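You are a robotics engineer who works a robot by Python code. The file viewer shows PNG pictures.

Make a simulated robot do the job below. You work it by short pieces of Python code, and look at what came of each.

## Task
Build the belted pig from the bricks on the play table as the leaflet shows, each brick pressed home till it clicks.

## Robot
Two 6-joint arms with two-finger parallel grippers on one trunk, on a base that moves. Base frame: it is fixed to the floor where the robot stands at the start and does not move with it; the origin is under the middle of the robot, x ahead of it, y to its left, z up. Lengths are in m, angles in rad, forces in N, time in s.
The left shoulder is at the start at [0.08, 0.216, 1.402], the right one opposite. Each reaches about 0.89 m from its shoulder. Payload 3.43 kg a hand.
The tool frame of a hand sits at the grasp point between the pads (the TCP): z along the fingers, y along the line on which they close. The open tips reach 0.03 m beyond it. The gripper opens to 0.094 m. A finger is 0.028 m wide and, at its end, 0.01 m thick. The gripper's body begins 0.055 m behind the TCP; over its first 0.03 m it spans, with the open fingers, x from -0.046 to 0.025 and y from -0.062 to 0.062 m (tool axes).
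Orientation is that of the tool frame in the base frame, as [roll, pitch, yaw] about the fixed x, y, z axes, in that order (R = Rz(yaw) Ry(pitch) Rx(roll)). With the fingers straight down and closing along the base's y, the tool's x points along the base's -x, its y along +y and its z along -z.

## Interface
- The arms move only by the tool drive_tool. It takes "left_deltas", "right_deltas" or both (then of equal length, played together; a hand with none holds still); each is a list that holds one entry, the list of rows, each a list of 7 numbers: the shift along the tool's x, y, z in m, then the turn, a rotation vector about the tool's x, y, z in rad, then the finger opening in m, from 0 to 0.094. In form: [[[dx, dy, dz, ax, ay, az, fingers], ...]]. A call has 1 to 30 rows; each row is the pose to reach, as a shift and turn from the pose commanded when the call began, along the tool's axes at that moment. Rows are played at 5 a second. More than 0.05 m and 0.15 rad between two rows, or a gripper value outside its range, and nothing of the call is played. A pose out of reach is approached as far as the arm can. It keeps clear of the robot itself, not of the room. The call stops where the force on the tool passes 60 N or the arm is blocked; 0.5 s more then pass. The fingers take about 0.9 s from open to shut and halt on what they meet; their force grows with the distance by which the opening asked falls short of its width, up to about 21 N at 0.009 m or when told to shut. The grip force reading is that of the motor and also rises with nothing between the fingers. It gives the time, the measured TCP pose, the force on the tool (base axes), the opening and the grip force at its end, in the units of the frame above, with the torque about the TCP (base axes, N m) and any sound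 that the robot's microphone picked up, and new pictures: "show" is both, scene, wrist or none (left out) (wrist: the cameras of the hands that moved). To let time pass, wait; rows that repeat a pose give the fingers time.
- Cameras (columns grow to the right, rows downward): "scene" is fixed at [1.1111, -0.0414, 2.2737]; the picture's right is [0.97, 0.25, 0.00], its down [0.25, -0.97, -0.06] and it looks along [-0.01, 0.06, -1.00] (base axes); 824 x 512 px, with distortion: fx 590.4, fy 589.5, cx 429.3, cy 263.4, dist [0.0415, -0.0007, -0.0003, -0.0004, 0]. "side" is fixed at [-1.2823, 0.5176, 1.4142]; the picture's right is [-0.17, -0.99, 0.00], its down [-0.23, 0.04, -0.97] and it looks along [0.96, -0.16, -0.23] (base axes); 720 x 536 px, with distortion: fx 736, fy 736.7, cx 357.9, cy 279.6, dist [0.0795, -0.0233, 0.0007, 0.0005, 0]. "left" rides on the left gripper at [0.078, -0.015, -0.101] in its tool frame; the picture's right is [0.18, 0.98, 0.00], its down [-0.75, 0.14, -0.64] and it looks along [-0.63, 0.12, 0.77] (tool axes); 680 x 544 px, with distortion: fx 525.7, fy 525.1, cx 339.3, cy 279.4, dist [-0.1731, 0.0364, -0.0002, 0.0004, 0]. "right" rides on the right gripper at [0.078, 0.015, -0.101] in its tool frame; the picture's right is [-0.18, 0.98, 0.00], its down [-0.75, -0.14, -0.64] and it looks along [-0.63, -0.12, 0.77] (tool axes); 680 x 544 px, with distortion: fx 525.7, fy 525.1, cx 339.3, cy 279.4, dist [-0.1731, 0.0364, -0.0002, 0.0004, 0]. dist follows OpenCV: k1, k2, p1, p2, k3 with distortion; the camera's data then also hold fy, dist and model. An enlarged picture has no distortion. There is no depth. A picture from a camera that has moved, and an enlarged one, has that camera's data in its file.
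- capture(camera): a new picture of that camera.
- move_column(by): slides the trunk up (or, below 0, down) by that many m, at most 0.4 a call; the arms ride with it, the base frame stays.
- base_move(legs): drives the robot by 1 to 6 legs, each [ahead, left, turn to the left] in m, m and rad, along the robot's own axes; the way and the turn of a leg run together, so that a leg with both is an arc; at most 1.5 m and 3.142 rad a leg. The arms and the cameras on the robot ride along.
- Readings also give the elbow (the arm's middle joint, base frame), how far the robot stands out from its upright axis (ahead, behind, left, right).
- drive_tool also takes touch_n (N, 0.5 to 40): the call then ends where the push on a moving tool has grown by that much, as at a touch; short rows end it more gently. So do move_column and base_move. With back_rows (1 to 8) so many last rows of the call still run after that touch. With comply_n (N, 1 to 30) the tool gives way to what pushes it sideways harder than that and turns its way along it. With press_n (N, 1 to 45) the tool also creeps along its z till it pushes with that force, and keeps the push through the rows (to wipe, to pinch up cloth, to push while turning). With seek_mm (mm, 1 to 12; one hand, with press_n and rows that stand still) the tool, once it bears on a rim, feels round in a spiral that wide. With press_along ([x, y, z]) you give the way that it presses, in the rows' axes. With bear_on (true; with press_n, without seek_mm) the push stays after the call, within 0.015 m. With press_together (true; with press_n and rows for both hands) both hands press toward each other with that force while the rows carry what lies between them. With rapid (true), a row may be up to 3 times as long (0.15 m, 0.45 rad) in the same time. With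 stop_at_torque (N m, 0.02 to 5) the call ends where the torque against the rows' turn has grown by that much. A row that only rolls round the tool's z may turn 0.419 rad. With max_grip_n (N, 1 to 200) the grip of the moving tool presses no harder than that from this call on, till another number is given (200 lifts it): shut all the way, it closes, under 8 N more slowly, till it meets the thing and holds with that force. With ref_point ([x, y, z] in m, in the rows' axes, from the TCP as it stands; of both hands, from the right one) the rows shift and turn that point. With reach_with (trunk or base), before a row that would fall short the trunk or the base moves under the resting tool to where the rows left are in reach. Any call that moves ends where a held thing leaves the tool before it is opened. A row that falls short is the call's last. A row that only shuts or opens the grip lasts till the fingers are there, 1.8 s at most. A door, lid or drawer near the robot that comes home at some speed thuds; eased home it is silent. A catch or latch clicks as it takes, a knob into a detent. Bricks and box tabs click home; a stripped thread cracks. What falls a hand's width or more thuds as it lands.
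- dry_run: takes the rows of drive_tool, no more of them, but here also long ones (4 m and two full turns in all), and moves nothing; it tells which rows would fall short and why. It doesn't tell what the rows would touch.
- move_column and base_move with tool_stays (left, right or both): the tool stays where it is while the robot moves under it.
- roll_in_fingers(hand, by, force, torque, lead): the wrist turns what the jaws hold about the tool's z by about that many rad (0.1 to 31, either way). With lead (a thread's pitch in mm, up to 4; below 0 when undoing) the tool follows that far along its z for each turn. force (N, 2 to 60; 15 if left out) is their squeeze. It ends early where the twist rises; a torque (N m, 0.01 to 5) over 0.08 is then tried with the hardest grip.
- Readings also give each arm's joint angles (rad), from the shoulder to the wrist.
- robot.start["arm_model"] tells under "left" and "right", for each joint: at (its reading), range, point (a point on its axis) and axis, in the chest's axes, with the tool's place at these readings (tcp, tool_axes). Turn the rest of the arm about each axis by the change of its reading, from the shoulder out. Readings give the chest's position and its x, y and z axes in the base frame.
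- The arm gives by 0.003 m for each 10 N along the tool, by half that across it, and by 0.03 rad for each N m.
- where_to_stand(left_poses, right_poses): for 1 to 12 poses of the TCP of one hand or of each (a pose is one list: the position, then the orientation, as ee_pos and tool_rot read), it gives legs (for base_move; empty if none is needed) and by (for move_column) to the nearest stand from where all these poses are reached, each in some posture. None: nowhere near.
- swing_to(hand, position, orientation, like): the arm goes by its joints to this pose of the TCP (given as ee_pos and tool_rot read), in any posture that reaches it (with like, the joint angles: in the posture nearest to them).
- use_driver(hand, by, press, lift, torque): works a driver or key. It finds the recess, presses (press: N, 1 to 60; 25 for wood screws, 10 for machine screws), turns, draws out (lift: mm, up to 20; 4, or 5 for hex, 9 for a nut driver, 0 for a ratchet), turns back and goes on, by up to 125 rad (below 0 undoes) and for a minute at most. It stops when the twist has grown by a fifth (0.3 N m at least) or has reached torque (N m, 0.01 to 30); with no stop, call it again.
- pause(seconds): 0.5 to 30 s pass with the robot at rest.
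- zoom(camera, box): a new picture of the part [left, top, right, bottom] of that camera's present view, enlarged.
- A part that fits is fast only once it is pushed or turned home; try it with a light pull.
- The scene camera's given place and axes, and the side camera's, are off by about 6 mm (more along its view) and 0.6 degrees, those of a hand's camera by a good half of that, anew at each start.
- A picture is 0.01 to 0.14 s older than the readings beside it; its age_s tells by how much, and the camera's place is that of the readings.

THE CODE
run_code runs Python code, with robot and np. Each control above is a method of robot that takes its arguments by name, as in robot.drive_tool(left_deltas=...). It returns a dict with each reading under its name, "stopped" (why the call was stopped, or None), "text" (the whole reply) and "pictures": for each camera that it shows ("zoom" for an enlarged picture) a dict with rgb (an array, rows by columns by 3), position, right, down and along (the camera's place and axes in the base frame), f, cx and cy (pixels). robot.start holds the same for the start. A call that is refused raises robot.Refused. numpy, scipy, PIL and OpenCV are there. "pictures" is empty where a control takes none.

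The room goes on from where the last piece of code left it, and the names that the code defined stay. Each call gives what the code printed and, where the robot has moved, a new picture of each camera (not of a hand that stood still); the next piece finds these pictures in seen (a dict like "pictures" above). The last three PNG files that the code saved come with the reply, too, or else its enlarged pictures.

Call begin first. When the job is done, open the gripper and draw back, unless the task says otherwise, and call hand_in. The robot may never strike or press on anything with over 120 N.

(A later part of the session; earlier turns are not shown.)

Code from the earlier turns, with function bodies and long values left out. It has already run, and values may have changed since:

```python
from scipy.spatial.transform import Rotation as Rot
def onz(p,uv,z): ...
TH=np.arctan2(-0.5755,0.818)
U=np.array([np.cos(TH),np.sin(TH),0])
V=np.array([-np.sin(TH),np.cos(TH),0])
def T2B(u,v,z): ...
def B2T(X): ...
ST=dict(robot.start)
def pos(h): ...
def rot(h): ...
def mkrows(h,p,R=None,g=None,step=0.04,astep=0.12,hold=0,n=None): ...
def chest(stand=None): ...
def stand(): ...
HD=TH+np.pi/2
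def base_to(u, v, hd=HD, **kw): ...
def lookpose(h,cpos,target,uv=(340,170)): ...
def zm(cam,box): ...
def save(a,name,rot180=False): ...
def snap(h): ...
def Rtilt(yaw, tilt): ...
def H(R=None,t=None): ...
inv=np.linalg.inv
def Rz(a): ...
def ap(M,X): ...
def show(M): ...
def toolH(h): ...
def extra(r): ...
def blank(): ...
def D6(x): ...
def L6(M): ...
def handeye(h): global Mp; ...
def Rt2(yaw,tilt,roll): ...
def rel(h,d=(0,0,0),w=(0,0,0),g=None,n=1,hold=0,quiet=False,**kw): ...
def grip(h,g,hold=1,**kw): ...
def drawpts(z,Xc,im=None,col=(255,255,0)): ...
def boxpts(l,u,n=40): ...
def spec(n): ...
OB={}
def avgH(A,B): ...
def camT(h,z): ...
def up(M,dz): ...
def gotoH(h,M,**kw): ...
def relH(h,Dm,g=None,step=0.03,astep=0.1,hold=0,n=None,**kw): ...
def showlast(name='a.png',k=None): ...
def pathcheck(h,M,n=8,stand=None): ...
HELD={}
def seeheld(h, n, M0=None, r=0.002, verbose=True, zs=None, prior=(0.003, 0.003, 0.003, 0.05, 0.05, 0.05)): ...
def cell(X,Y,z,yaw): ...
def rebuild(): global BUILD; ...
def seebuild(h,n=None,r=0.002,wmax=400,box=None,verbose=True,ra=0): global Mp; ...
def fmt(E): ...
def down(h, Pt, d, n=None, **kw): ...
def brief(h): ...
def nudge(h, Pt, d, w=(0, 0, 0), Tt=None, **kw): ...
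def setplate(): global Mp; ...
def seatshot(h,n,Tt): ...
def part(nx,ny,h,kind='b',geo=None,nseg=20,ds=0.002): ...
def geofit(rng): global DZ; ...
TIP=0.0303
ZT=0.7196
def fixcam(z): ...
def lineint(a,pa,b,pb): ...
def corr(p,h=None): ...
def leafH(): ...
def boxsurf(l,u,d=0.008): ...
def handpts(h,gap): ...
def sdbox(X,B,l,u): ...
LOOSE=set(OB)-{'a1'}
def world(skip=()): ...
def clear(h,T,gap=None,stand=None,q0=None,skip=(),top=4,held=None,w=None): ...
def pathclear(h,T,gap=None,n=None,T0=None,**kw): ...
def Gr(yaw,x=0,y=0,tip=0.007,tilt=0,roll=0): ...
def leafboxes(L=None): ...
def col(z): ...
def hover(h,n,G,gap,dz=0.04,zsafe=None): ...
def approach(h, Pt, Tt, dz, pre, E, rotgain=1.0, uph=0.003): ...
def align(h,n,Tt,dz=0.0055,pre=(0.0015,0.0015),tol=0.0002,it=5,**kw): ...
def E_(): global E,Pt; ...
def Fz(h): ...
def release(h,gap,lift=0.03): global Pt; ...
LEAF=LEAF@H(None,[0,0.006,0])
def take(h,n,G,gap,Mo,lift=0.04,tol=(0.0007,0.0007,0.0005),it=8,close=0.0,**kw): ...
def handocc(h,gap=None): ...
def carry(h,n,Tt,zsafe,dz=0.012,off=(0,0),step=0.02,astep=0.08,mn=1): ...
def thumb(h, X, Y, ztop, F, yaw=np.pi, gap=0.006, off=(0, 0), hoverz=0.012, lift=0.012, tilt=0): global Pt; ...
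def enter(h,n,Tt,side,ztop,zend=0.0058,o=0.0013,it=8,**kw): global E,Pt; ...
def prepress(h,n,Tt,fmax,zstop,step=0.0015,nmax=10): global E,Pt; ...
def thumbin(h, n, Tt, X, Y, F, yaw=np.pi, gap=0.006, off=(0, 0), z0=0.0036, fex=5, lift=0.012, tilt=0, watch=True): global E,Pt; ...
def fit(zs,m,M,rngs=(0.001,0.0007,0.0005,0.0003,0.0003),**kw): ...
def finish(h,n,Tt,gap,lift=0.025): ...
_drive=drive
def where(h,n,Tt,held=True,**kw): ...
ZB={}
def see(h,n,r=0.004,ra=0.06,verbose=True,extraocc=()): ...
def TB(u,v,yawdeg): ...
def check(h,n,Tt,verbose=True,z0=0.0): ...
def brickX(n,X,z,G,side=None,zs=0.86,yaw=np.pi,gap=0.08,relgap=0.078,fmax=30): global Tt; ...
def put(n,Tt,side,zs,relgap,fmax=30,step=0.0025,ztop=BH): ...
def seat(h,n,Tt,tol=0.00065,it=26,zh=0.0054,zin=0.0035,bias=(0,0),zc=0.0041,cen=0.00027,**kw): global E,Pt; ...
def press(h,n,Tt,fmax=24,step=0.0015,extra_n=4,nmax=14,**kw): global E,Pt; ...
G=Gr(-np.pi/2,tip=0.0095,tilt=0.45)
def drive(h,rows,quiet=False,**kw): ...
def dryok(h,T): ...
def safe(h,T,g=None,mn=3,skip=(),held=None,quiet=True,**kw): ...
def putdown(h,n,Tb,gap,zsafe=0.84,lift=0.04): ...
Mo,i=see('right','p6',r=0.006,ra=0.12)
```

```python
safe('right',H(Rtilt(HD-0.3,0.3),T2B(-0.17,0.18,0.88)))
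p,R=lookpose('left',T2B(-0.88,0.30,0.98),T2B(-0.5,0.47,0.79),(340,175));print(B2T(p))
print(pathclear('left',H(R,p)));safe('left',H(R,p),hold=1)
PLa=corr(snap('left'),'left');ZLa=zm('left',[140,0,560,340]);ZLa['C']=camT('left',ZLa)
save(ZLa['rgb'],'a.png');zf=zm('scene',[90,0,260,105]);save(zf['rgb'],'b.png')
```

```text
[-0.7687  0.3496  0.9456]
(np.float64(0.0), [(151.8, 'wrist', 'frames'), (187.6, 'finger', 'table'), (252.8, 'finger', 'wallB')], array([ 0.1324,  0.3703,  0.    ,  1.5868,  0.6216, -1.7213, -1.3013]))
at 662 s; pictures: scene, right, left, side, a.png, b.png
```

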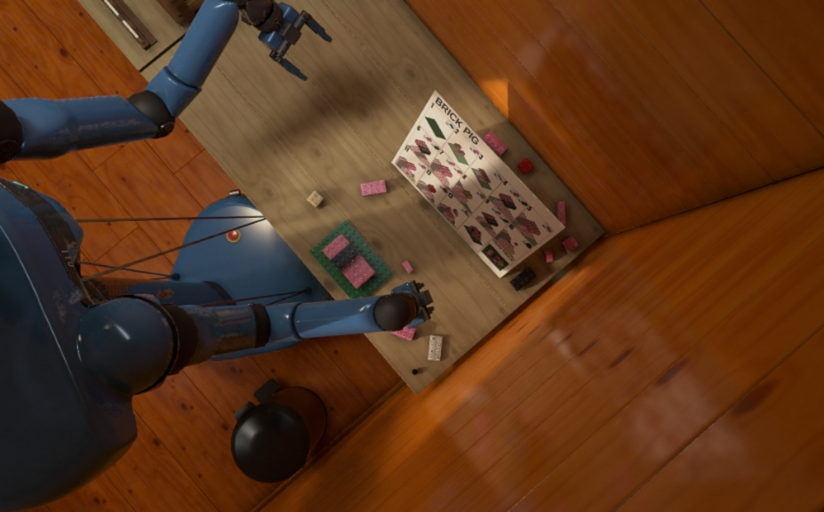

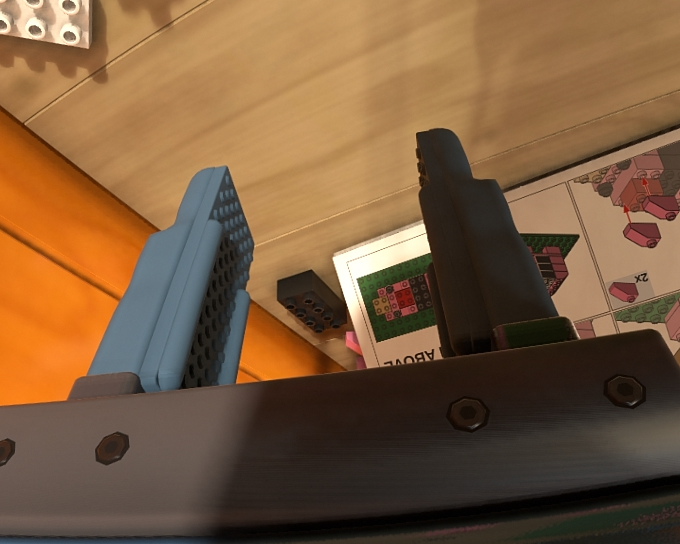

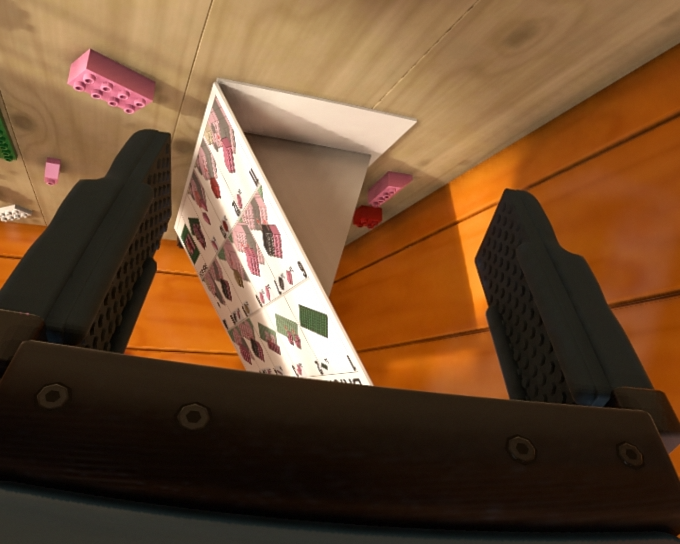

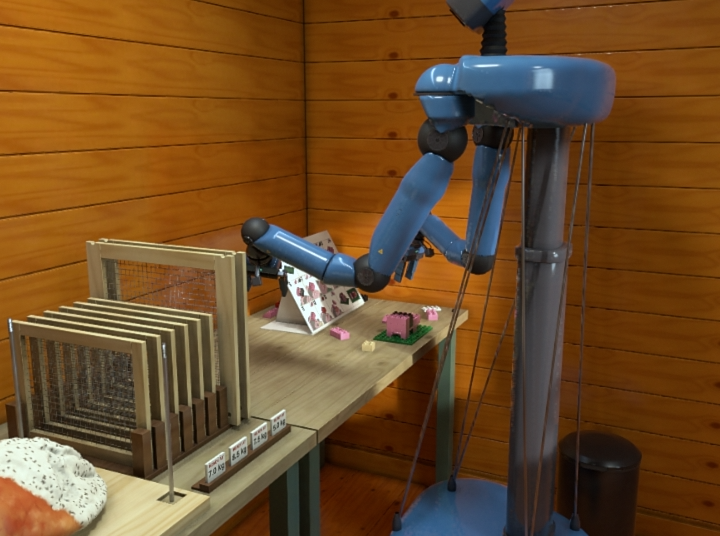

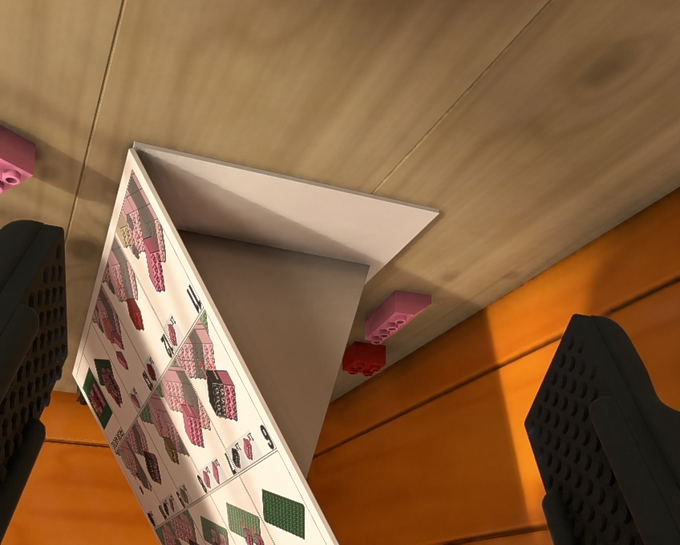

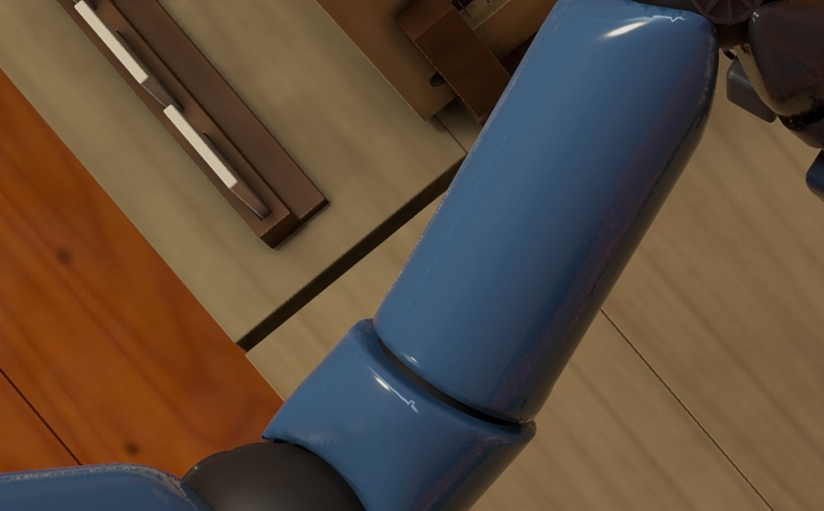

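```python
za=fixcam(ZLa)
for n,uv,z in[('foot front',(134,142),ZT),('foot rear',(440,211),ZT+.002),('rib rear',(369,265),ZT+.003),('board bl',(130,150),ZT+.005)]:
    X=onz(za,uv,z)[0];print(n,B2T(X),ap(inv(LEAF),X[None])[0])
zfc=corr(zf)
for n,uv,z in[('table left edge',(246,354),ZT),('table left edge',(440,196),ZT),('rack corner',(426,121),ZT+.015),('label',(329,203),ZT+.01)]: print(n,B2T(onz(zfc,uv,z)[0]))
print('back wall/table',B2T(onz(za,[(330,400),(680,187)],ZT)))
Bn=LEAF[:3,:3]@Rot.from_euler('x',-np.radians(29.6)).as_matrix()  # columns: along, into board, up-slope
def leafgrip(L,s,a,depth=0.025):
    B=L[:3,:3]@Rot.from_euler('x',-np.radians(29.6)).as_matrix()
    z=np.cos(a)*B[:,0]+np.sin(a)*B[:,2]
    x=-np.sin(a)*B[:,0]+np.cos(a)*B[:,2]
    return [H(np.stack([sg*x,np.cross(z,sg*x),z],1),L[:3,3]+[0,0,0.005]+B@np.array([-0.21+depth,0.002,s])-z*TIP) for sg in(1,-1)]
for ch in(1.15,1.22):
  for s,a in[(0.12,0),(0.17,0.35),(0.22,0.6)]:
    for sg in(0,1):
        out=[];q=None
        for d in(0.0,-0.19,-0.38):
            L=H(None,U*d)@LEAF;T=leafgrip(L,s,a)[sg];st=np.array([-0.60,-0.20,HD,ch])
            w=[b for b in world() if not b[0].startswith('leaf')]
            e,q,res=clear('left',T,0.006,stand=st,w=w,q0=q if q is not None else [0,0.6,0,1.0,1.5*(1 if sg==0 else 1),-1.5,-1.5 if sg else 1.5],top=1);out.append((round(e,3),np.round(q[[0,1,3,4,5,6]],1).tolist(),res[0]))
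        print(ch,s,a,sg,out[0],out[2])
```

```text
foot front [-0.4961  0.3555  0.7196] [-0.2105 -0.0014  0.    ]
foot rear [-0.5071  0.5429  0.7216] [-0.2134  0.1863  0.002 ]
rib rear [-0.4253  0.535   0.7226] [-0.132   0.1748  0.003 ]
board bl [-0.4955  0.3537  0.7246] [-0.2099 -0.0032  0.005 ]
table left edge [-1.1099  0.0047  0.7196]
table left edge [-1.1097  0.1426  0.7196]
rack corner [-1.1383  0.1639  0.7346]
label [-1.1402  0.094   0.7296]
back wall/table [[-0.1042  0.6492  0.7196]
 [-0.5861  0.6596  0.7196]]
1.15 0.12 0 0 (np.float64(0.0), [-0.2, 0.6, 1.0, 1.6, -1.3, 2.1], (37.7, 'body', 'table')) (np.float64(0.0), [0.5, 0.8, 0.5, 1.5, -2.0, 1.8], (-45.5, 'wrist', 'frames'))
1.15 0.12 0 1 (np.float64(0.0), [-0.2, 0.6, 1.0, 1.6, -1.3, -1.0], (19.9, 'cam', 'table')) (np.float64(0.0), [0.5, 0.8, 0.5, 1.5, -2.0, -1.3], (-45.5, 'wrist', 'frames'))
1.15 0.17 0.35 0 (np.float64(0.0), [-0.2, 0.5, 1.0, 1.9, -1.2, 1.9], (34.7, 'wrist', 'table')) (np.float64(0.0), [0.5, 0.8, 0.6, 1.8, -1.9, 2.0], (-30.6, 'wrist', 'frames'))
1.15 0.17 0.35 1 (np.float64(0.0), [-0.2, 0.5, 1.0, 1.9, -1.2, -1.2], (26.9, 'cam', 'table')) (np.float64(0.0), [0.5, 0.8, 0.6, 1.8, -1.9, -1.2], (-30.6, 'wrist', 'frames'))
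1.15 0.22 0.6 0 (np.float64(0.0), [-0.3, 0.6, 0.9, 2.2, -1.1, 1.7], (32.8, 'wrist', 'table')) (np.float64(0.0), [0.4, 0.7, 0.7, 2.1, -1.7, 2.0], (-3.7, 'wrist', 'frames'))
1.15 0.22 0.6 1 (np.float64(0.0), [-0.3, 0.6, 0.9, 2.2, -1.1, -1.4], (32.8, 'wrist', 'table')) (np.float64(0.0), [0.4, 0.7, 0.7, 2.1, -1.7, -1.1], (-3.7, 'wrist', 'frames'))
1.22 0.12 0 0 (np.float64(0.0), [-0.2, 0.6, 0.7, 1.6, -1.3, 1.8], (37.7, 'body', 'table')) (np.float64(0.021), [0.5, 0.9, 0.2, 1.4, -1.9, 1.6], (-45.5, 'wrist', 'frames'))
1.22 0.12 0 1 (np.float64(0.0), [-0.2, 0.6, 0.7, 1.6, -1.3, -1.3], (19.9, 'cam', 'table')) (np.float64(0.021), [0.5, 0.9, 0.2, 1.4, -1.9, -1.6], (-45.5, 'wrist', 'frames'))
1.22 0.17 0.35 0 (np.float64(0.0), [-0.2, 0.6, 0.5, 2.0, -1.3, 1.6], (34.7, 'wrist', 'table')) (np.float64(0.02), [0.5, 0.8, 0.2, 1.7, -1.9, 1.7], (-30.6, 'wrist', 'frames'))
1.22 0.17 0.35 1 (np.float64(0.0), [-0.2, 0.6, 0.5, 2.0, -1.3, -1.5], (26.9, 'cam', 'table')) (np.float64(0.02), [0.5, 0.8, 0.2, 1.7, -1.9, -1.5], (-30.6, 'wrist', 'frames'))
1.22 0.22 0.6 0 (np.float64(0.0), [-0.3, 0.7, 0.4, 2.3, -1.3, 1.4], (32.8, 'wrist', 'table')) (np.float64(0.014), [0.4, 0.8, 0.2, 2.0, -1.8, 1.7], (-3.7, 'wrist', 'frames'))
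1.22 0.22 0.6 1 (np.float64(0.0), [-0.3, 0.7, 0.4, 2.3, -1.3, -1.7], (32.8, 'wrist', 'table')) (np.float64(0.014), [0.4, 0.8, 0.2, 2.0, -1.8, -1.4], (-3.7, 'wrist', 'frames'))
at 662 s; pictures: none, as the robot has not moved
```

```python
_world=world
def world(skip=()):
    return [(n,B,l,[-1.125,0.66,1.15] if n=='frames' else ([0.012,0.655,ZT] if n=='table' else u)) if n!='wallB' else (n,B,[-3,0.660,0],u) for n,B,l,u in _world(skip)]
def leafboxes(L=None):
    L=LEAF if L is None else L
    return [('leaflet',L@H(Rot.from_euler('x',-np.radians(29.6)).as_matrix(),[0,0,0.005]),[-.212,-0.002,0],[.212,0.007,0.303]),('leafstand',L,[-.135,0.08,0],[.135,0.18,0.13]),('leaffoot',L,[-.213,0,0],[.213,0.187,0.004])]
def standcheck(st,hands=('left','right'),held={}):
    c0,R0=chest();c1,R1=chest(st);out={}
    for h in hands:
        T=H(R1,c1)@inv(H(R0,c0))@toolH(h);out[h]=clear(h,T,stand=st,top=2,held=held.get(h))[2]
    return out
def park(h):
    c,Rc=chest();s=1 if h=='left' else -1
    return H(Rtilt(stand()[2],1.1),c+Rc@np.array([0.50,0.24*s,-0.27]))
safe('right',park('right'),g=0.05,quiet=False)
safe('left',park('left'),g=0.05,quiet=False)
st=np.array([-0.60,-0.20,stand()[2],1.15]);print(standcheck(st))
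```

```text
clear [(119.4, 'finger', 's1'), (131.7, 'finger', 'p6'), (131.7, 'finger', 'pig-p5')]
right T[-359.1  252.1 1078. ] F[0.  0.  0.1] M[ 0.   -0.02  0.01] gap 0.05 gf 0.1 | 
clear [(186.0, 'wrist', 'frames'), (201.3, 'finger', 'table'), (254.8, 'finger', 'wallB')]
left T[-844.7  250.1 1078.8] F[-0.6  0.5 -0.1] M[0.04 0.01 0.  ] gap 0.0499 gf 0.0 | 
{'left': [(73.6, 'forearm', 'table'), (219.2, 'body', 'frames')], 'right': [(46.3, 'cam', 'pigstuds-k2'), (48.3, 'cam', 'pig-k2')]}
at 667 s; pictures: scene, right, left, side
```

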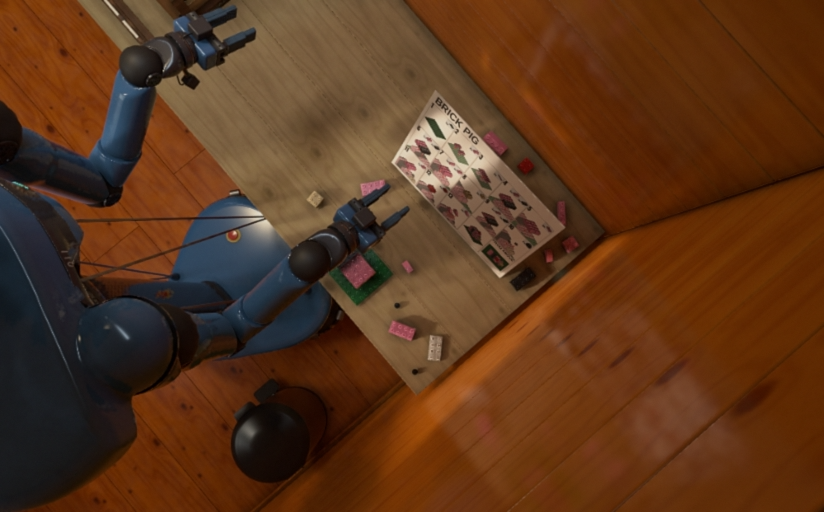

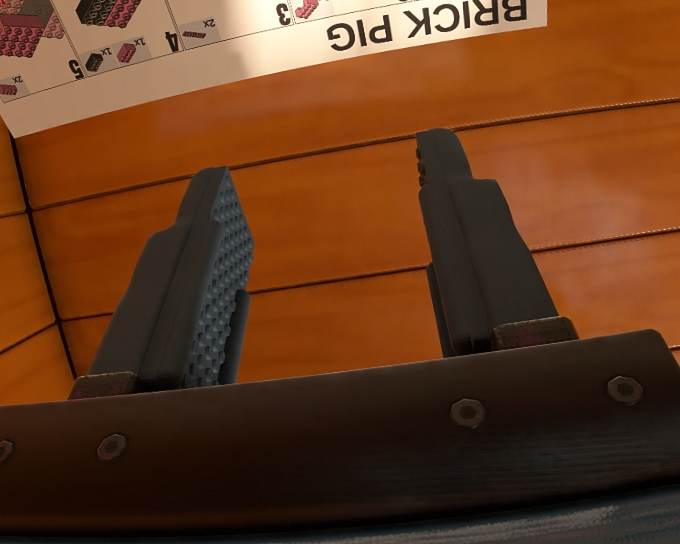

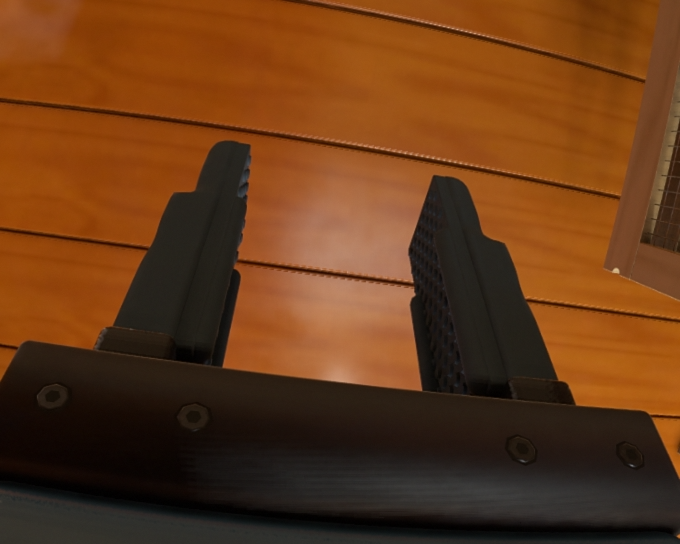

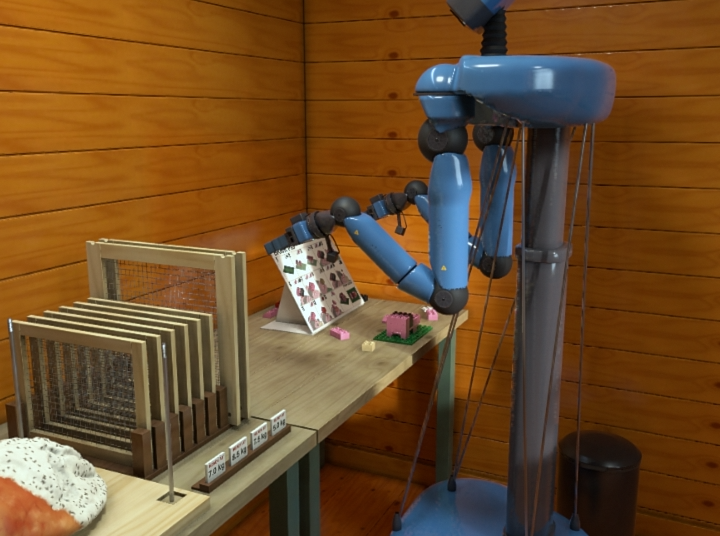

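```python
safe('right',H(Rtilt(stand()[2],1.35),pos('right')+[0,0,0.09]),quiet=False)
base_to(-0.60,-0.20,stand()[2]);print(standcheck(np.r_[stand()[:3],1.15]))
safe('left',up(toolH('left'),0.05));col(1.15)
Tl=leafgrip(LEAF,0.225,0.58,0.028)[1];Tpre=H(None,-U*0.07)@Tl
print(show(Tpre));print(pathclear('left',Tpre,0.05));print(dryok('left',Tpre))
```

```text
Traceback (most recent call last):
  File "code78", line 2, in <module>
    safe('right',H(Rtilt(stand()[2],1.35),pos('right')+[0,0,0.09]),quiet=False)
    ~~~~^^^^^^^^^^^^^^^^^^^^^^^^^^^^^^^^^^^^^^^^^^^^^^^^^^^^^^^^^^^^^^^^^^^^^^^
  File "code74", line 12, in safe
    if e>0.0015 or w[0][0]<mn: raise RuntimeError(f'unsafe {e} {w} {q}')
                               ^^^^^^^^^^^^^^^^^^^^^^^^^^^^^^^^^^^^^^^^^
RuntimeError: unsafe 0.0073 [(239.6, 'forearm', 'pigstuds-k2'), (240.1, 'forearm', 'pigstuds-p2'), (241.1, 'forearm', 'pig-k2')] [ 0.1293 -0.1114  0.      2.5656  0.1456 -1.0985 -0.0935]
at 667 s; pictures: none, as the robot has not moved
```

```python
safe('right',H(Rtilt(stand()[2],1.35),pos('right')+[0,0,0.09]+V*0.04),quiet=False)
base_to(-0.60,-0.20,stand()[2]);print(standcheck(np.r_[stand()[:3],1.15]))
safe('left',H(None,[0,0,0.04]+V*0.04)@toolH('left'));col(1.15)
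Tl=leafgrip(LEAF,0.225,0.58,0.028)[1];Tpre=H(None,-U*0.07)@Tl
print(show(Tpre));print(pathclear('left',Tpre,0.05));print(dryok('left',Tpre))
```

```text
clear [(223.4, 'upper', 'pigstuds-k2'), (223.7, 'upper', 'pigstuds-p2'), (224.0, 'upper', 'pig-k2')]
right T[-363.7  293.4 1169.3] F[-0.   0.7 -0.8] M[ 0.05 -0.04  0.02] gap 0.05 gf 0.0 | 
stand [-0.6005 -0.1987  0.958   1.3484] None 
{'left': [(72.8, 'forearm', 'table'), (221.3, 'body', 'frames')], 'right': [(37.4, 'forearm', 'pigstuds-k2'), (37.5, 'forearm', 'pig-k2')]}
column 1.1511 None 
T[-567.59  461.61  904.81] rpy[-46.03  46.66 -34.54]
(np.float64(0.0), [(28.3, 'upper', 'table'), (37.3, 'finger', 'leaflet'), (109.3, 'cam', 'leaffoot')], array([-0.1595,  0.5109,  0.    ,  1.0298,  2.1382, -1.1427, -1.2622]))
(True, 'every row is in reach')
at 673 s; pictures: scene, right, left, side
```

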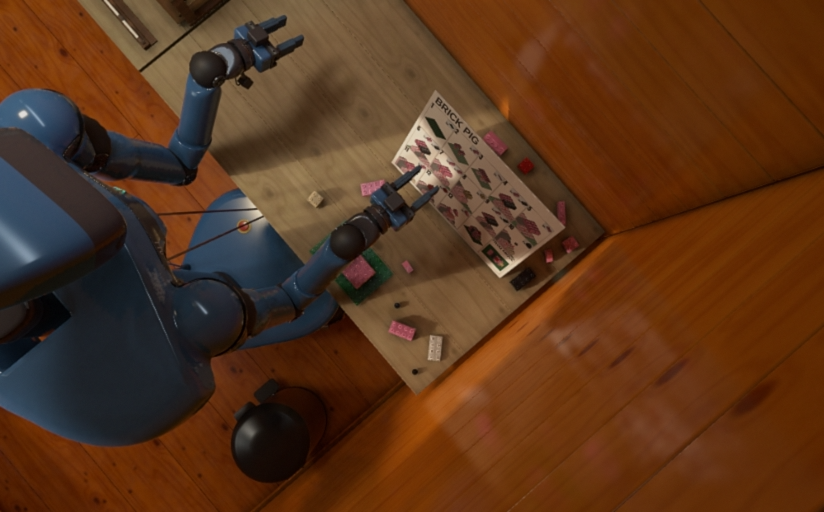

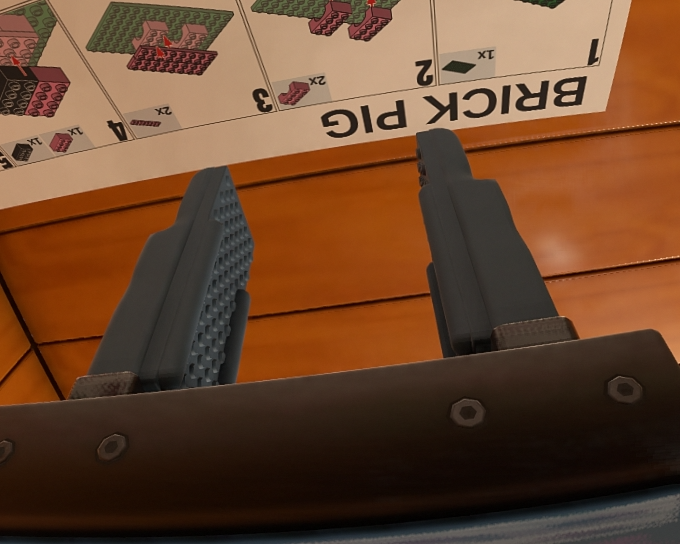

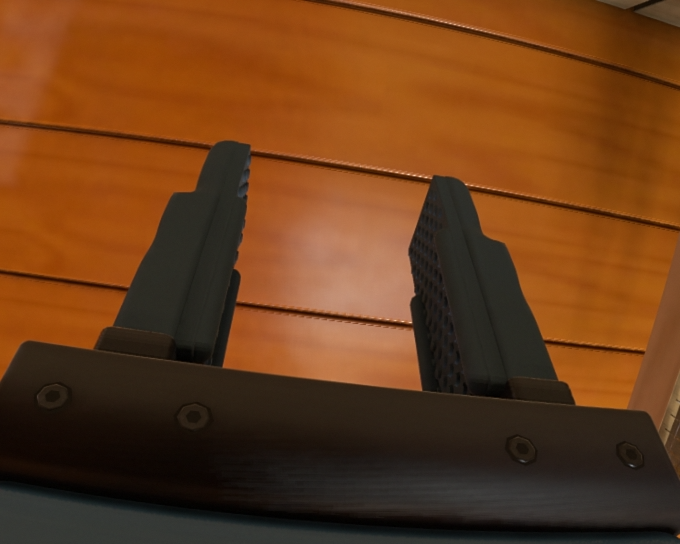

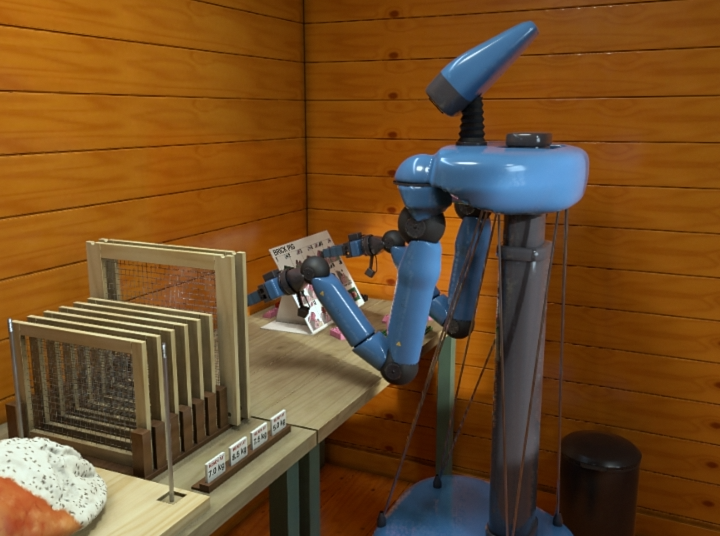

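```python
col(1.17)
Tend=H(None,-U*0.38-V*0.008)@Tl
w=[b for b in world() if not b[0].startswith('leaf')]
print(clear('left',Tend,0.006,w=w,q0=[0.4,0.7,0,0.7,2.1,-1.7,-1.1]))
safe('left',Tpre,g=0.05,quiet=False,step=0.025,astep=0.08,hold=1)
z=zm('left',[100,0,580,380]);z['C']=camT('left',z)
B=LEAF@H(Rot.from_euler('x',-np.radians(29.6)).as_matrix(),[0,0,0.005])
save(drawpts(z,ap(inv(z['C'])@B,boxpts([-.21,0,0],[.21,0.004,0.301],300)),im=z['rgb'].copy(),col=(0,0,255)),'a.png')
```

```text
column 1.1685 None 
(np.float64(3.364191914706215e-10), array([ 0.4174,  0.6906,  0.    ,  0.659 ,  2.0467, -1.7332, -1.139 ]), [(31.5, 'wrist', 'frames'), (40.5, 'wrist', 'table'), (151.5, 'body', 'wallB'), (337.4, 'upper', 'tan')])
clear [(37.3, 'finger', 'leaflet'), (40.5, 'wrist', 'table'), (109.3, 'cam', 'leaffoot')]
left T[-566.9  464.   906.5] F[-0.3  1.1  0.2] M[0.   0.01 0.01] gap 0.0499 gf 0.0 |
at 679 s; pictures: scene, right, left, side, a.png
```

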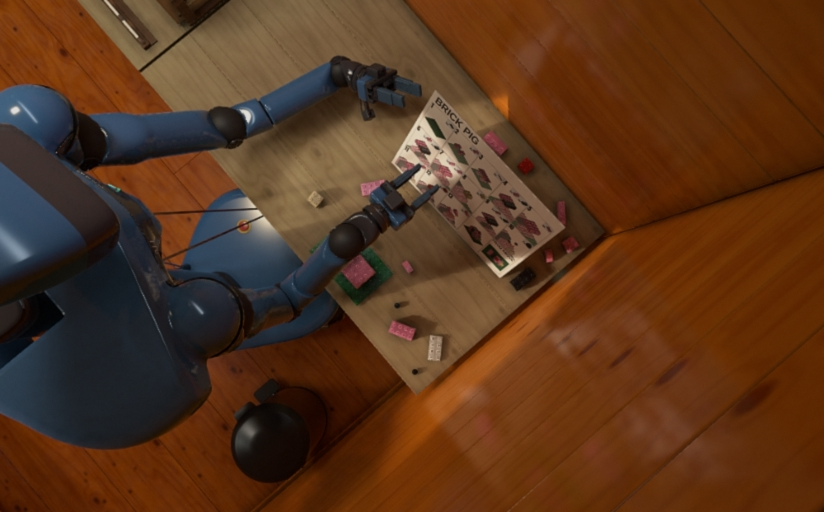

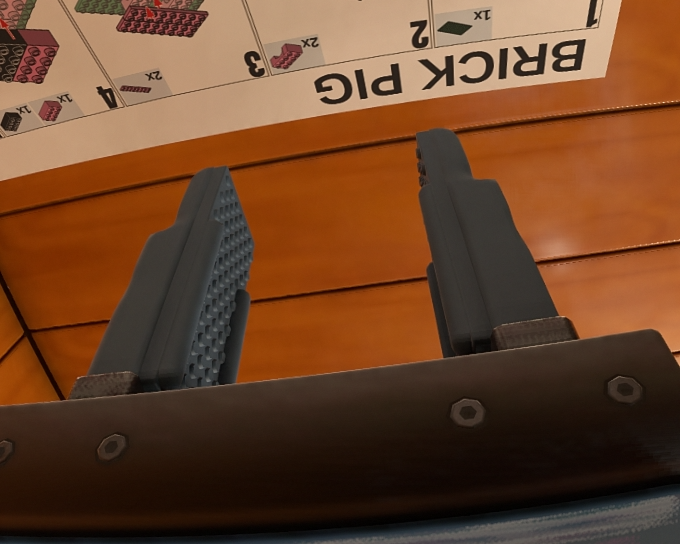

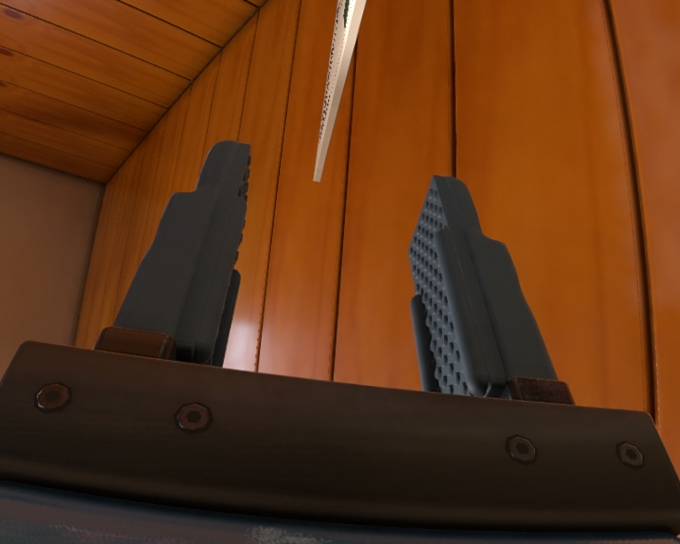

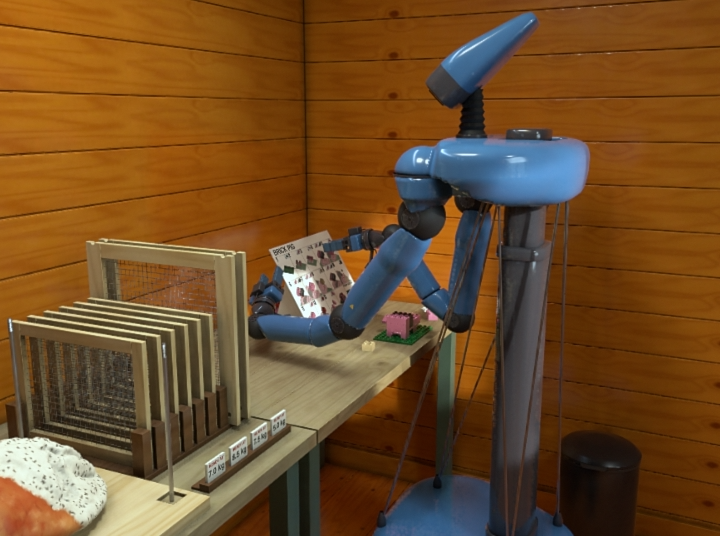

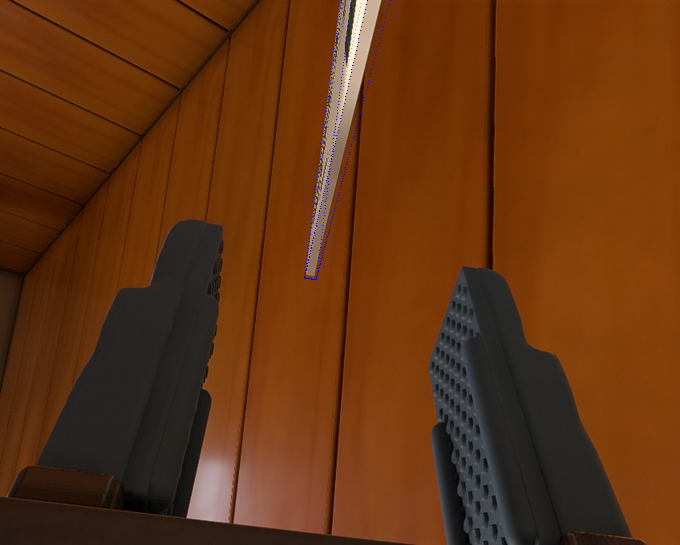

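```python
r=gotoH('left',Tl,g=0.04,step=0.01,touch_n=3,hold=1);assert not r['stopped']
grip('left',0.0,hold=2,max_grip_n=14)
LH=inv(toolH('left'))@LEAF
def slide(d,step=0.006,f=6):
    global LEAF
    n=int(np.ceil(np.linalg.norm(d)/step));r=rel('left',rot('left').T@d,n=n,hold=1,touch_n=f);LEAF=LEAF.copy()
    L=toolH('left')@LH;LEAF[:2,3]=L[:2,3];return r
r=slide(-U*0.06-V*0.006);blank()
```

```text
left T[-496.9  460.7  904.7] F[ 0.1 -0.  -0.4] M[0.02 0.01 0.03] gap 0.04 gf 0.0 | 
left T[-497.4  459.7  905.4] F[ 0.1 -0.1  0.6] M[-0.02 -0.04  0.  ] gap 0.0074 gf 12.9 | 
left T[-558.4  453.   905.4] F[ 1.1 -0.6  0.8] M[-0.02  0.02  0.05] gap 0.0074 gf 12.3 | stopped in row 12 (left hand): touch
at 689 s; pictures: scene, left, side, z.png
```

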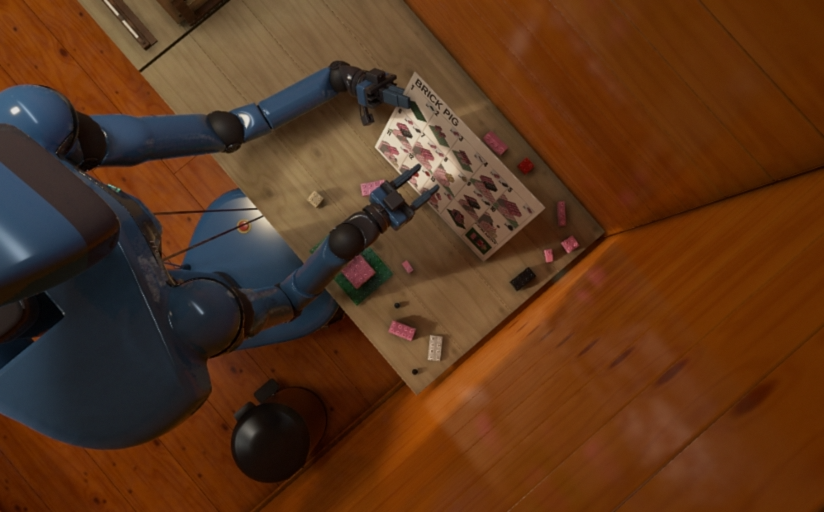

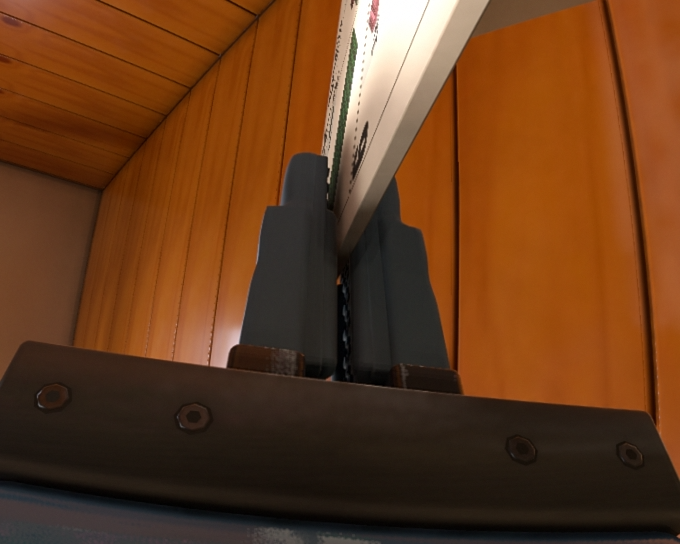

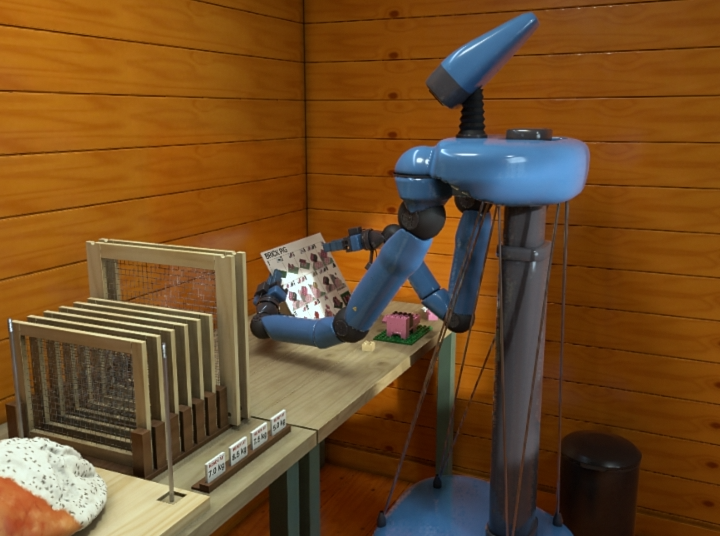

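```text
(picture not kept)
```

```python
for k in range(10):
    d=Tend[:3,3]-pos('left');d[2]=0;L=np.linalg.norm(d)
    if L<0.004:break
    d*=min(1,0.08/L);ok,t=dryok('left',H(None,d)@toolH('left'));assert ok,t
    r=slide(d,f=10)
    assert np.linalg.norm(ST['left_wrist_force'])<8
print(show(LEAF));blank()
```

```text
left T[-636.   453.9  904.7] F[1.4 0.1 3.7] M[-0.04  0.02  0.  ] gap 0.0074 gf 13.2 | 
left T[-717.5  452.4  904.6] F[1.1 0.  2.9] M[-0.04  0.04 -0.06] gap 0.0074 gf 12.8 | 
left T[-796.5  454.7  906.2] F[-0.6  0.5 -0.1] M[0.04 0.   0.02] gap 0.0074 gf 13.0 | 
left T[-877.5  451.8  904.7] F[-0.4  1.1  0.9] M[ 0.   -0.06  0.04] gap 0.0074 gf 13.2 | 
T[-665.82  357.83  719.6 ] rpy[0.   0.   2.47]
at 704 s; pictures: scene, left, side, z.png
```

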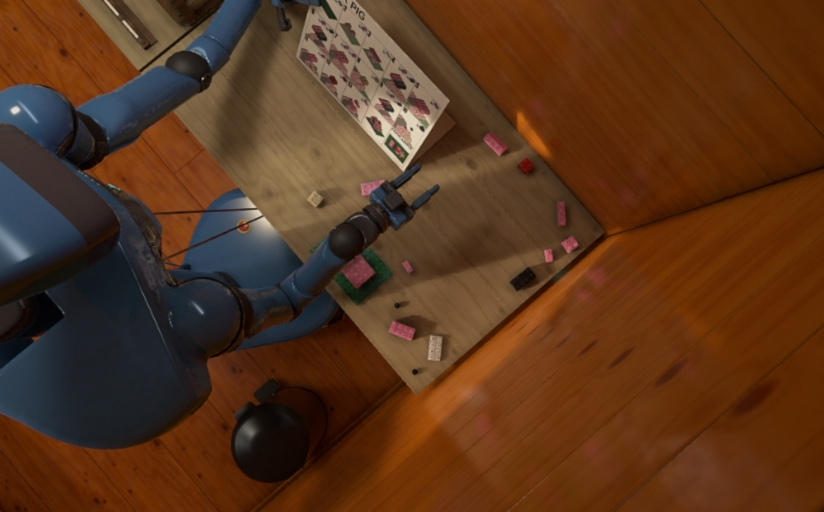

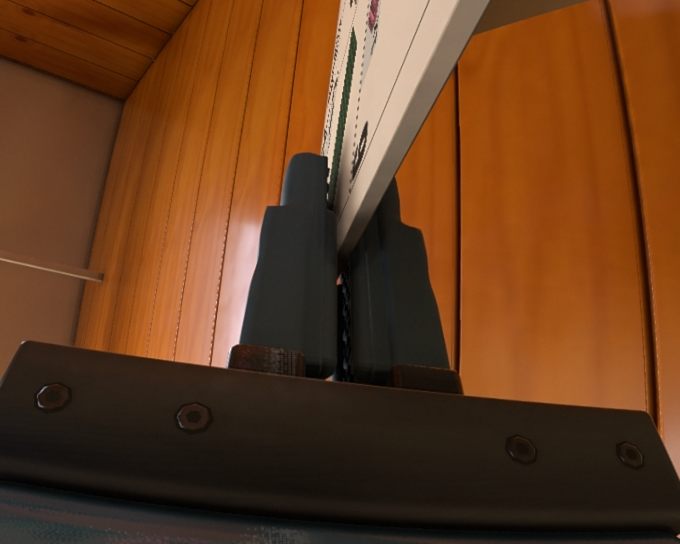

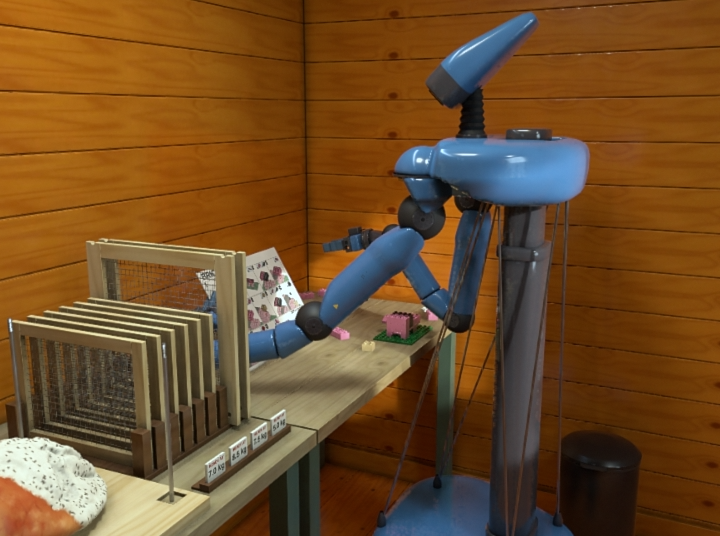

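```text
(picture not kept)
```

```python
def options(n,gaps,st=None,tilts=(0.3,0.45,0.6,0.75,0.9),rolls=(0,),top=3):
    out=[];yw=np.degrees(np.arctan2(OB[n][1,0],OB[n][0,0])-TH)
    for k in range(4):
        look=(yw+90*k+180)%360-180
        if not -20<look<150: continue
        gap=gaps[k%2]
        if gap is None: continue
        for t in tilts:
            G=Gr(k*np.pi/2,tip=0.003+0.014*np.sin(t),tilt=t)
            e,q,res=clear('right',OB[n]@G,gap,stand=st,skip=[n],top=4,q0=[0.3,0.6,0,0.8,0,-0.8,0]);res=[r for r in res if not(r[1]=='finger' and r[2]=='table')]
            out.append((k,round(look),t,round(e,3),round(q[3],2),res[:2]))
    return out
GAPS=dict(s24=(0.076,0.046),red=(0.046,0.046),b14=(0.076,0.032),s2=(0.032,0.046),k3=(0.076,0.046))
for n in GAPS:
    print(n,show(OB[n]))
    for o in options(n,GAPS[n]):
        if o[3]<0.02: print('   ',o)
```

```text
s24 T[-355.2   599.64  719.38] rpy[  0.     0.   -85.13]
    (2, 95, 0.3, np.float64(0.001), np.float64(0.22), [(29.5, 'finger', 'red'), (36.4, 'body', 'wallB')])
    (2, 95, 0.45, np.float64(0.0), np.float64(0.76), [(29.9, 'finger', 'red'), (43.9, 'finger', 'wallB')])
    (2, 95, 0.6, np.float64(0.0), np.float64(0.97), [(30.5, 'finger', 'red'), (44.9, 'finger', 'wallB')])
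    (2, 95, 0.75, np.float64(0.0), np.float64(1.09), [(31.1, 'finger', 'red'), (44.1, 'upper', 'pigstuds-k2')])
    (2, 95, 0.9, np.float64(0.0), np.float64(1.16), [(24.9, 'upper', 'pigstuds-k2'), (28.9, 'upper', 'pig-k2')])
red T[-255.78  618.19  719.38] rpy[ 0.    0.   92.44]
    (0, 92, 0.45, np.float64(0.003), np.float64(0.22), [(27.7, 'finger', 's24'), (27.9, 'finger', 'wallB')])
    (0, 92, 0.6, np.float64(0.0), np.float64(0.68), [(27.6, 'finger', 's24'), (29.0, 'finger', 'wallB')])
    (0, 92, 0.75, np.float64(0.0), np.float64(0.86), [(27.6, 'finger', 's24'), (30.4, 'finger', 'wallB')])
    (0, 92, 0.9, np.float64(0.0), np.float64(0.95), [(27.5, 'finger', 's24'), (31.9, 'finger', 'wallB')])
b14 T[-98.79 606.12 719.38] rpy[ 0.    0.   51.31]
    (0, 51, 0.6, np.float64(0.012), np.float64(0.22), [(15.0, 'finger', 'wallB'), (15.5, 'finger', 'pink22')])
    (0, 51, 0.75, np.float64(0.0), np.float64(0.38), [(16.0, 'finger', 'wallB'), (16.2, 'finger', 'pink22')])
    (0, 51, 0.9, np.float64(0.0), np.float64(0.6), [(17.1, 'finger', 'pink22'), (17.3, 'finger', 'wallB')])
s2 T[-37.11 508.37 719.38] rpy[  0.     0.   149.54]
    (3, 60, 0.3, np.float64(0.0), np.float64(0.28), [(-2.8, 'body', 'wallR'), (22.6, 'finger', 'k3')])
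    (3, 60, 0.45, np.float64(0.0), np.float64(0.79), [(4.5, 'body', 'wallR'), (19.0, 'finger', 'k3')])
    (3, 60, 0.6, np.float64(0.0), np.float64(0.99), [(11.8, 'body', 'wallR'), (15.6, 'finger', 'k3')])
    (3, 60, 0.75, np.float64(0.0), np.float64(1.11), [(11.2, 'finger', 'k3'), (19.1, 'body', 'wallR')])
    (3, 60, 0.9, np.float64(0.0), np.float64(1.18), [(7.3, 'finger', 'k3'), (26.0, 'body', 'wallR')])
k3 T[-35.47 416.02 719.38] rpy[  0.     0.   177.83]
    (2, -2, 0.3, np.float64(0.0), np.float64(0.9), [(24.2, 'finger', 's2'), (37.4, 'body', 'wallR')])
    (2, -2, 0.45, np.float64(0.0), np.float64(0.98), [(25.7, 'finger', 's2'), (44.2, 'finger', 'wallR')])
    (2, -2, 0.6, np.float64(0.0), np.float64(1.01), [(27.4, 'finger', 's2'), (45.3, 'finger', 'wallR')])
    (2, -2, 0.75, np.float64(0.0), np.float64(1.01), [(29.0, 'finger', 's2'), (46.6, 'finger', 'wallR')])
    (2, -2, 0.9, np.float64(0.0), np.float64(0.97), [(29.6, 'finger', 's2'), (48.2, 'finger', 'wallR')])
    (3, 88, 0.3, np.float64(0.0), np.float64(1.09), [(-4.2, 'body', 'wallR'), (66.7, 'finger', 's2')])
    (3, 88, 0.45, np.float64(0.0), np.float64(1.23), [(-3.7, 'body', 'wallR'), (67.5, 'finger', 's2')])
    (3, 88, 0.6, np.float64(0.0), np.float64(1.32), [(-3.1, 'body', 'wallR'), (59.2, 'upper', 'pigstuds-p4')])
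    (3, 88, 0.75, np.float64(0.0), np.float64(1.37), [(-2.6, 'body', 'wallR'), (50.6, 'upper', 'pigstuds-p4')])
    (3, 88, 0.9, np.float64(0.0), np.float64(1.39), [(-2.0, 'body', 'wallR'), (46.7, 'forearm', 'p6')])
at 704 s; pictures: none, as the robot has not moved
```

```python
def GG(k,t,x=0,y=0,c=0.003): return Gr(k*np.pi/2,x=x,y=y,tip=c+0.014*np.sin(abs(t)),tilt=t)
def ev(n,Tb,G,gap,q0=[0.3,0.6,0,0.8,0,-0.8,0]):
    e,q,res=clear('right',Tb@G,gap,skip=[n],top=4,q0=q0);return round(e,3),np.round(q[[0,1,3,4,5,6]],2).tolist(),[r for r in res if not(r[1]=='finger' and r[2]=='table')][:2]
for k in(0,2):
    for t in(0,0.3,0.5,0.7): print('s2',k,t,ev('s2',OB['s2'],GG(k,t),0.032))
print('k3',ev('k3',TB(-0.13,0.205,180),GG(2,0.35),0.076))
print('k3',ev('k3',TB(-0.12,0.21,240),GG(2,0.35),0.076))
print('s24',ev('s24',TB(-0.35,0.295,-90),GG(2,0.45),0.076))
print('s24',ev('s24',TB(-0.33,0.285,-45),GG(2,0.45),0.076))
print('red',ev('red',TB(-0.24,0.305,90),GG(0,0.6),0.046))
print('red',ev('red',TB(-0.24,0.305,130),GG(0,0.6),0.046))
print('b14',ev('b14',TB(-0.14,0.305,90),GG(0,0.85),0.076))
print('b14',ev('b14',TB(-0.14,0.305,120),GG(0,0.85),0.076))
```

```text
s2 0 0 (np.float64(0.046), [0.51, 1.17, 0.22, 0.0, -1.23, -1.55], [(-27.6, 'cam', 'wallR'), (11.3, 'finger', 'pink22')])
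s2 0 0.3 (np.float64(0.049), [0.6, 1.16, 0.22, 0.3, -1.24, -1.69], [(-59.3, 'cam', 'wallR'), (17.0, 'finger', 'pink22')])
s2 0 0.5 (np.float64(0.055), [0.66, 1.14, 0.22, 0.49, -1.26, -1.78], [(-84.1, 'wrist', 'wallR'), (18.6, 'finger', 'pink22')])
s2 0 0.7 (np.float64(0.064), [0.71, 1.12, 0.22, 0.67, -1.28, -1.85], [(-117.6, 'wrist', 'wallR'), (16.3, 'finger', 'k3')])
s2 2 0 (np.float64(0.046), [0.51, 1.17, 0.22, 0.0, -1.23, 1.6], [(-11.0, 'body', 'wallR'), (11.3, 'finger', 'pink22')])
s2 2 0.3 (np.float64(0.051), [0.42, 1.16, 0.22, -0.29, -1.25, 1.74], [(8.7, 'finger', 'pink22'), (12.5, 'body', 'wallR')])
s2 2 0.5 (np.float64(0.058), [0.36, 1.14, 0.22, -0.48, -1.27, 1.82], [(7.5, 'finger', 'pink22'), (29.1, 'body', 'wallR')])
s2 2 0.7 (np.float64(0.069), [0.31, 1.12, 0.22, -0.66, -1.3, 1.89], [(6.7, 'finger', 'pink22'), (27.8, 'wrist', 'wallB')])
k3 (np.float64(0.0), [0.5, 0.11, 2.01, -0.33, -1.93, 0.93], [(21.9, 'forearm', 'pigstuds-p4'), (24.2, 'forearm', 'pig-p4')])
k3 (np.float64(0.0), [0.72, 0.05, 2.09, 0.07, -1.79, -0.17], [(25.1, 'finger', 'white'), (47.7, 'forearm', 'pig-p4')])
s24 (np.float64(0.0), [0.12, -0.04, 2.16, 0.05, -1.67, -0.1], [(13.2, 'cam', 'pigstuds-k2'), (13.5, 'cam', 'pig-k2')])
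s24 (np.float64(0.0), [0.37, 0.07, 2.03, 0.43, -1.88, -0.97], [(16.4, 'forearm', 'pig-k2'), (17.5, 'forearm', 'pigstuds-k2')])
red (np.float64(0.0), [0.47, -0.02, 2.09, 0.26, -1.52, -0.4], [(31.5, 'forearm', 'pigstuds-p4'), (32.0, 'cam', 'pig-p5')])
red (np.float64(0.0), [0.63, 0.16, 1.87, 0.6, -1.81, -1.11], [(23.3, 'forearm', 'pigstuds-p4'), (24.0, 'forearm', 'pig-p4')])
b14 (np.float64(0.0), [0.79, 0.01, 1.94, 0.58, -1.31, -0.75], [(24.2, 'cam', 'p6'), (27.4, 'cam', 'r1')])
b14 (np.float64(0.0), [0.89, 0.22, 1.66, 0.84, -1.66, -1.23], [(10.2, 'cam', 'white'), (27.6, 'wrist', 'wallR')])
at 704 s; pictures: none, as the robot has not moved
```

```python
LEAF_ASIDE=LEAF.copy();Tl_aside=toolH('left').copy();ST_ASIDE=stand().copy()
grip('left',0.04,hold=1)
T0=toolH('left');Pw=H(None,[0,0,-0.205])
cands=[T0@Pw@H(Rot.from_rotvec([0,s*0.42,0]).as_matrix())@inv(Pw) for s in(1,-1)]
Tout=min(cands,key=lambda T:B2T(T[:3,3])[0]);print(show(Tout),pathclear('left',Tout,0.04))
DOUT=inv(T0)@Tout
safe('left',Tout,g=0.04,mn=2,step=0.012,astep=0.05,quiet=False)
Tmid=H(Rtilt(HD-0.2,1.45),T2B(-0.97,0.36,0.95))
print(pathclear('left',Tmid,0.04),dryok('left',Tmid));blank()
```

```text
left T[-876.   450.2  905.4] F[ 0.4  0.1 -0.5] M[-0.05  0.04  0.02] gap 0.0403 gf 0.0 | 
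T[-937.86  477.64  957.64] rpy[-34.52  28.03 -15.32] (np.float64(0.0), [(11.8, 'finger', 'leaflet'), (29.9, 'wrist', 'frames'), (39.3, 'wrist', 'table')], array([ 0.4177,  0.6652,  0.    ,  0.7078,  2.4206, -1.5269, -1.0934]))
clear [(12.0, 'finger', 'leaflet'), (29.9, 'wrist', 'frames'), (39.3, 'wrist', 'table')]
left T[-939.2  480.2  957.7] F[-0.4 -0.5  0. ] M[-0.01 -0.01 -0.01] gap 0.0403 gf 0.0 | 
(np.float64(0.0), [(7.4, 'wrist', 'frames'), (34.2, 'finger', 'leaflet'), (52.0, 'upper', 'table')], array([ 0.5974,  0.084 ,  0.    ,  2.1389,  0.9463, -1.076 , -0.7069])) (True, 'every row is in reach')
at 707 s; pictures: scene, left, side, z.png
```

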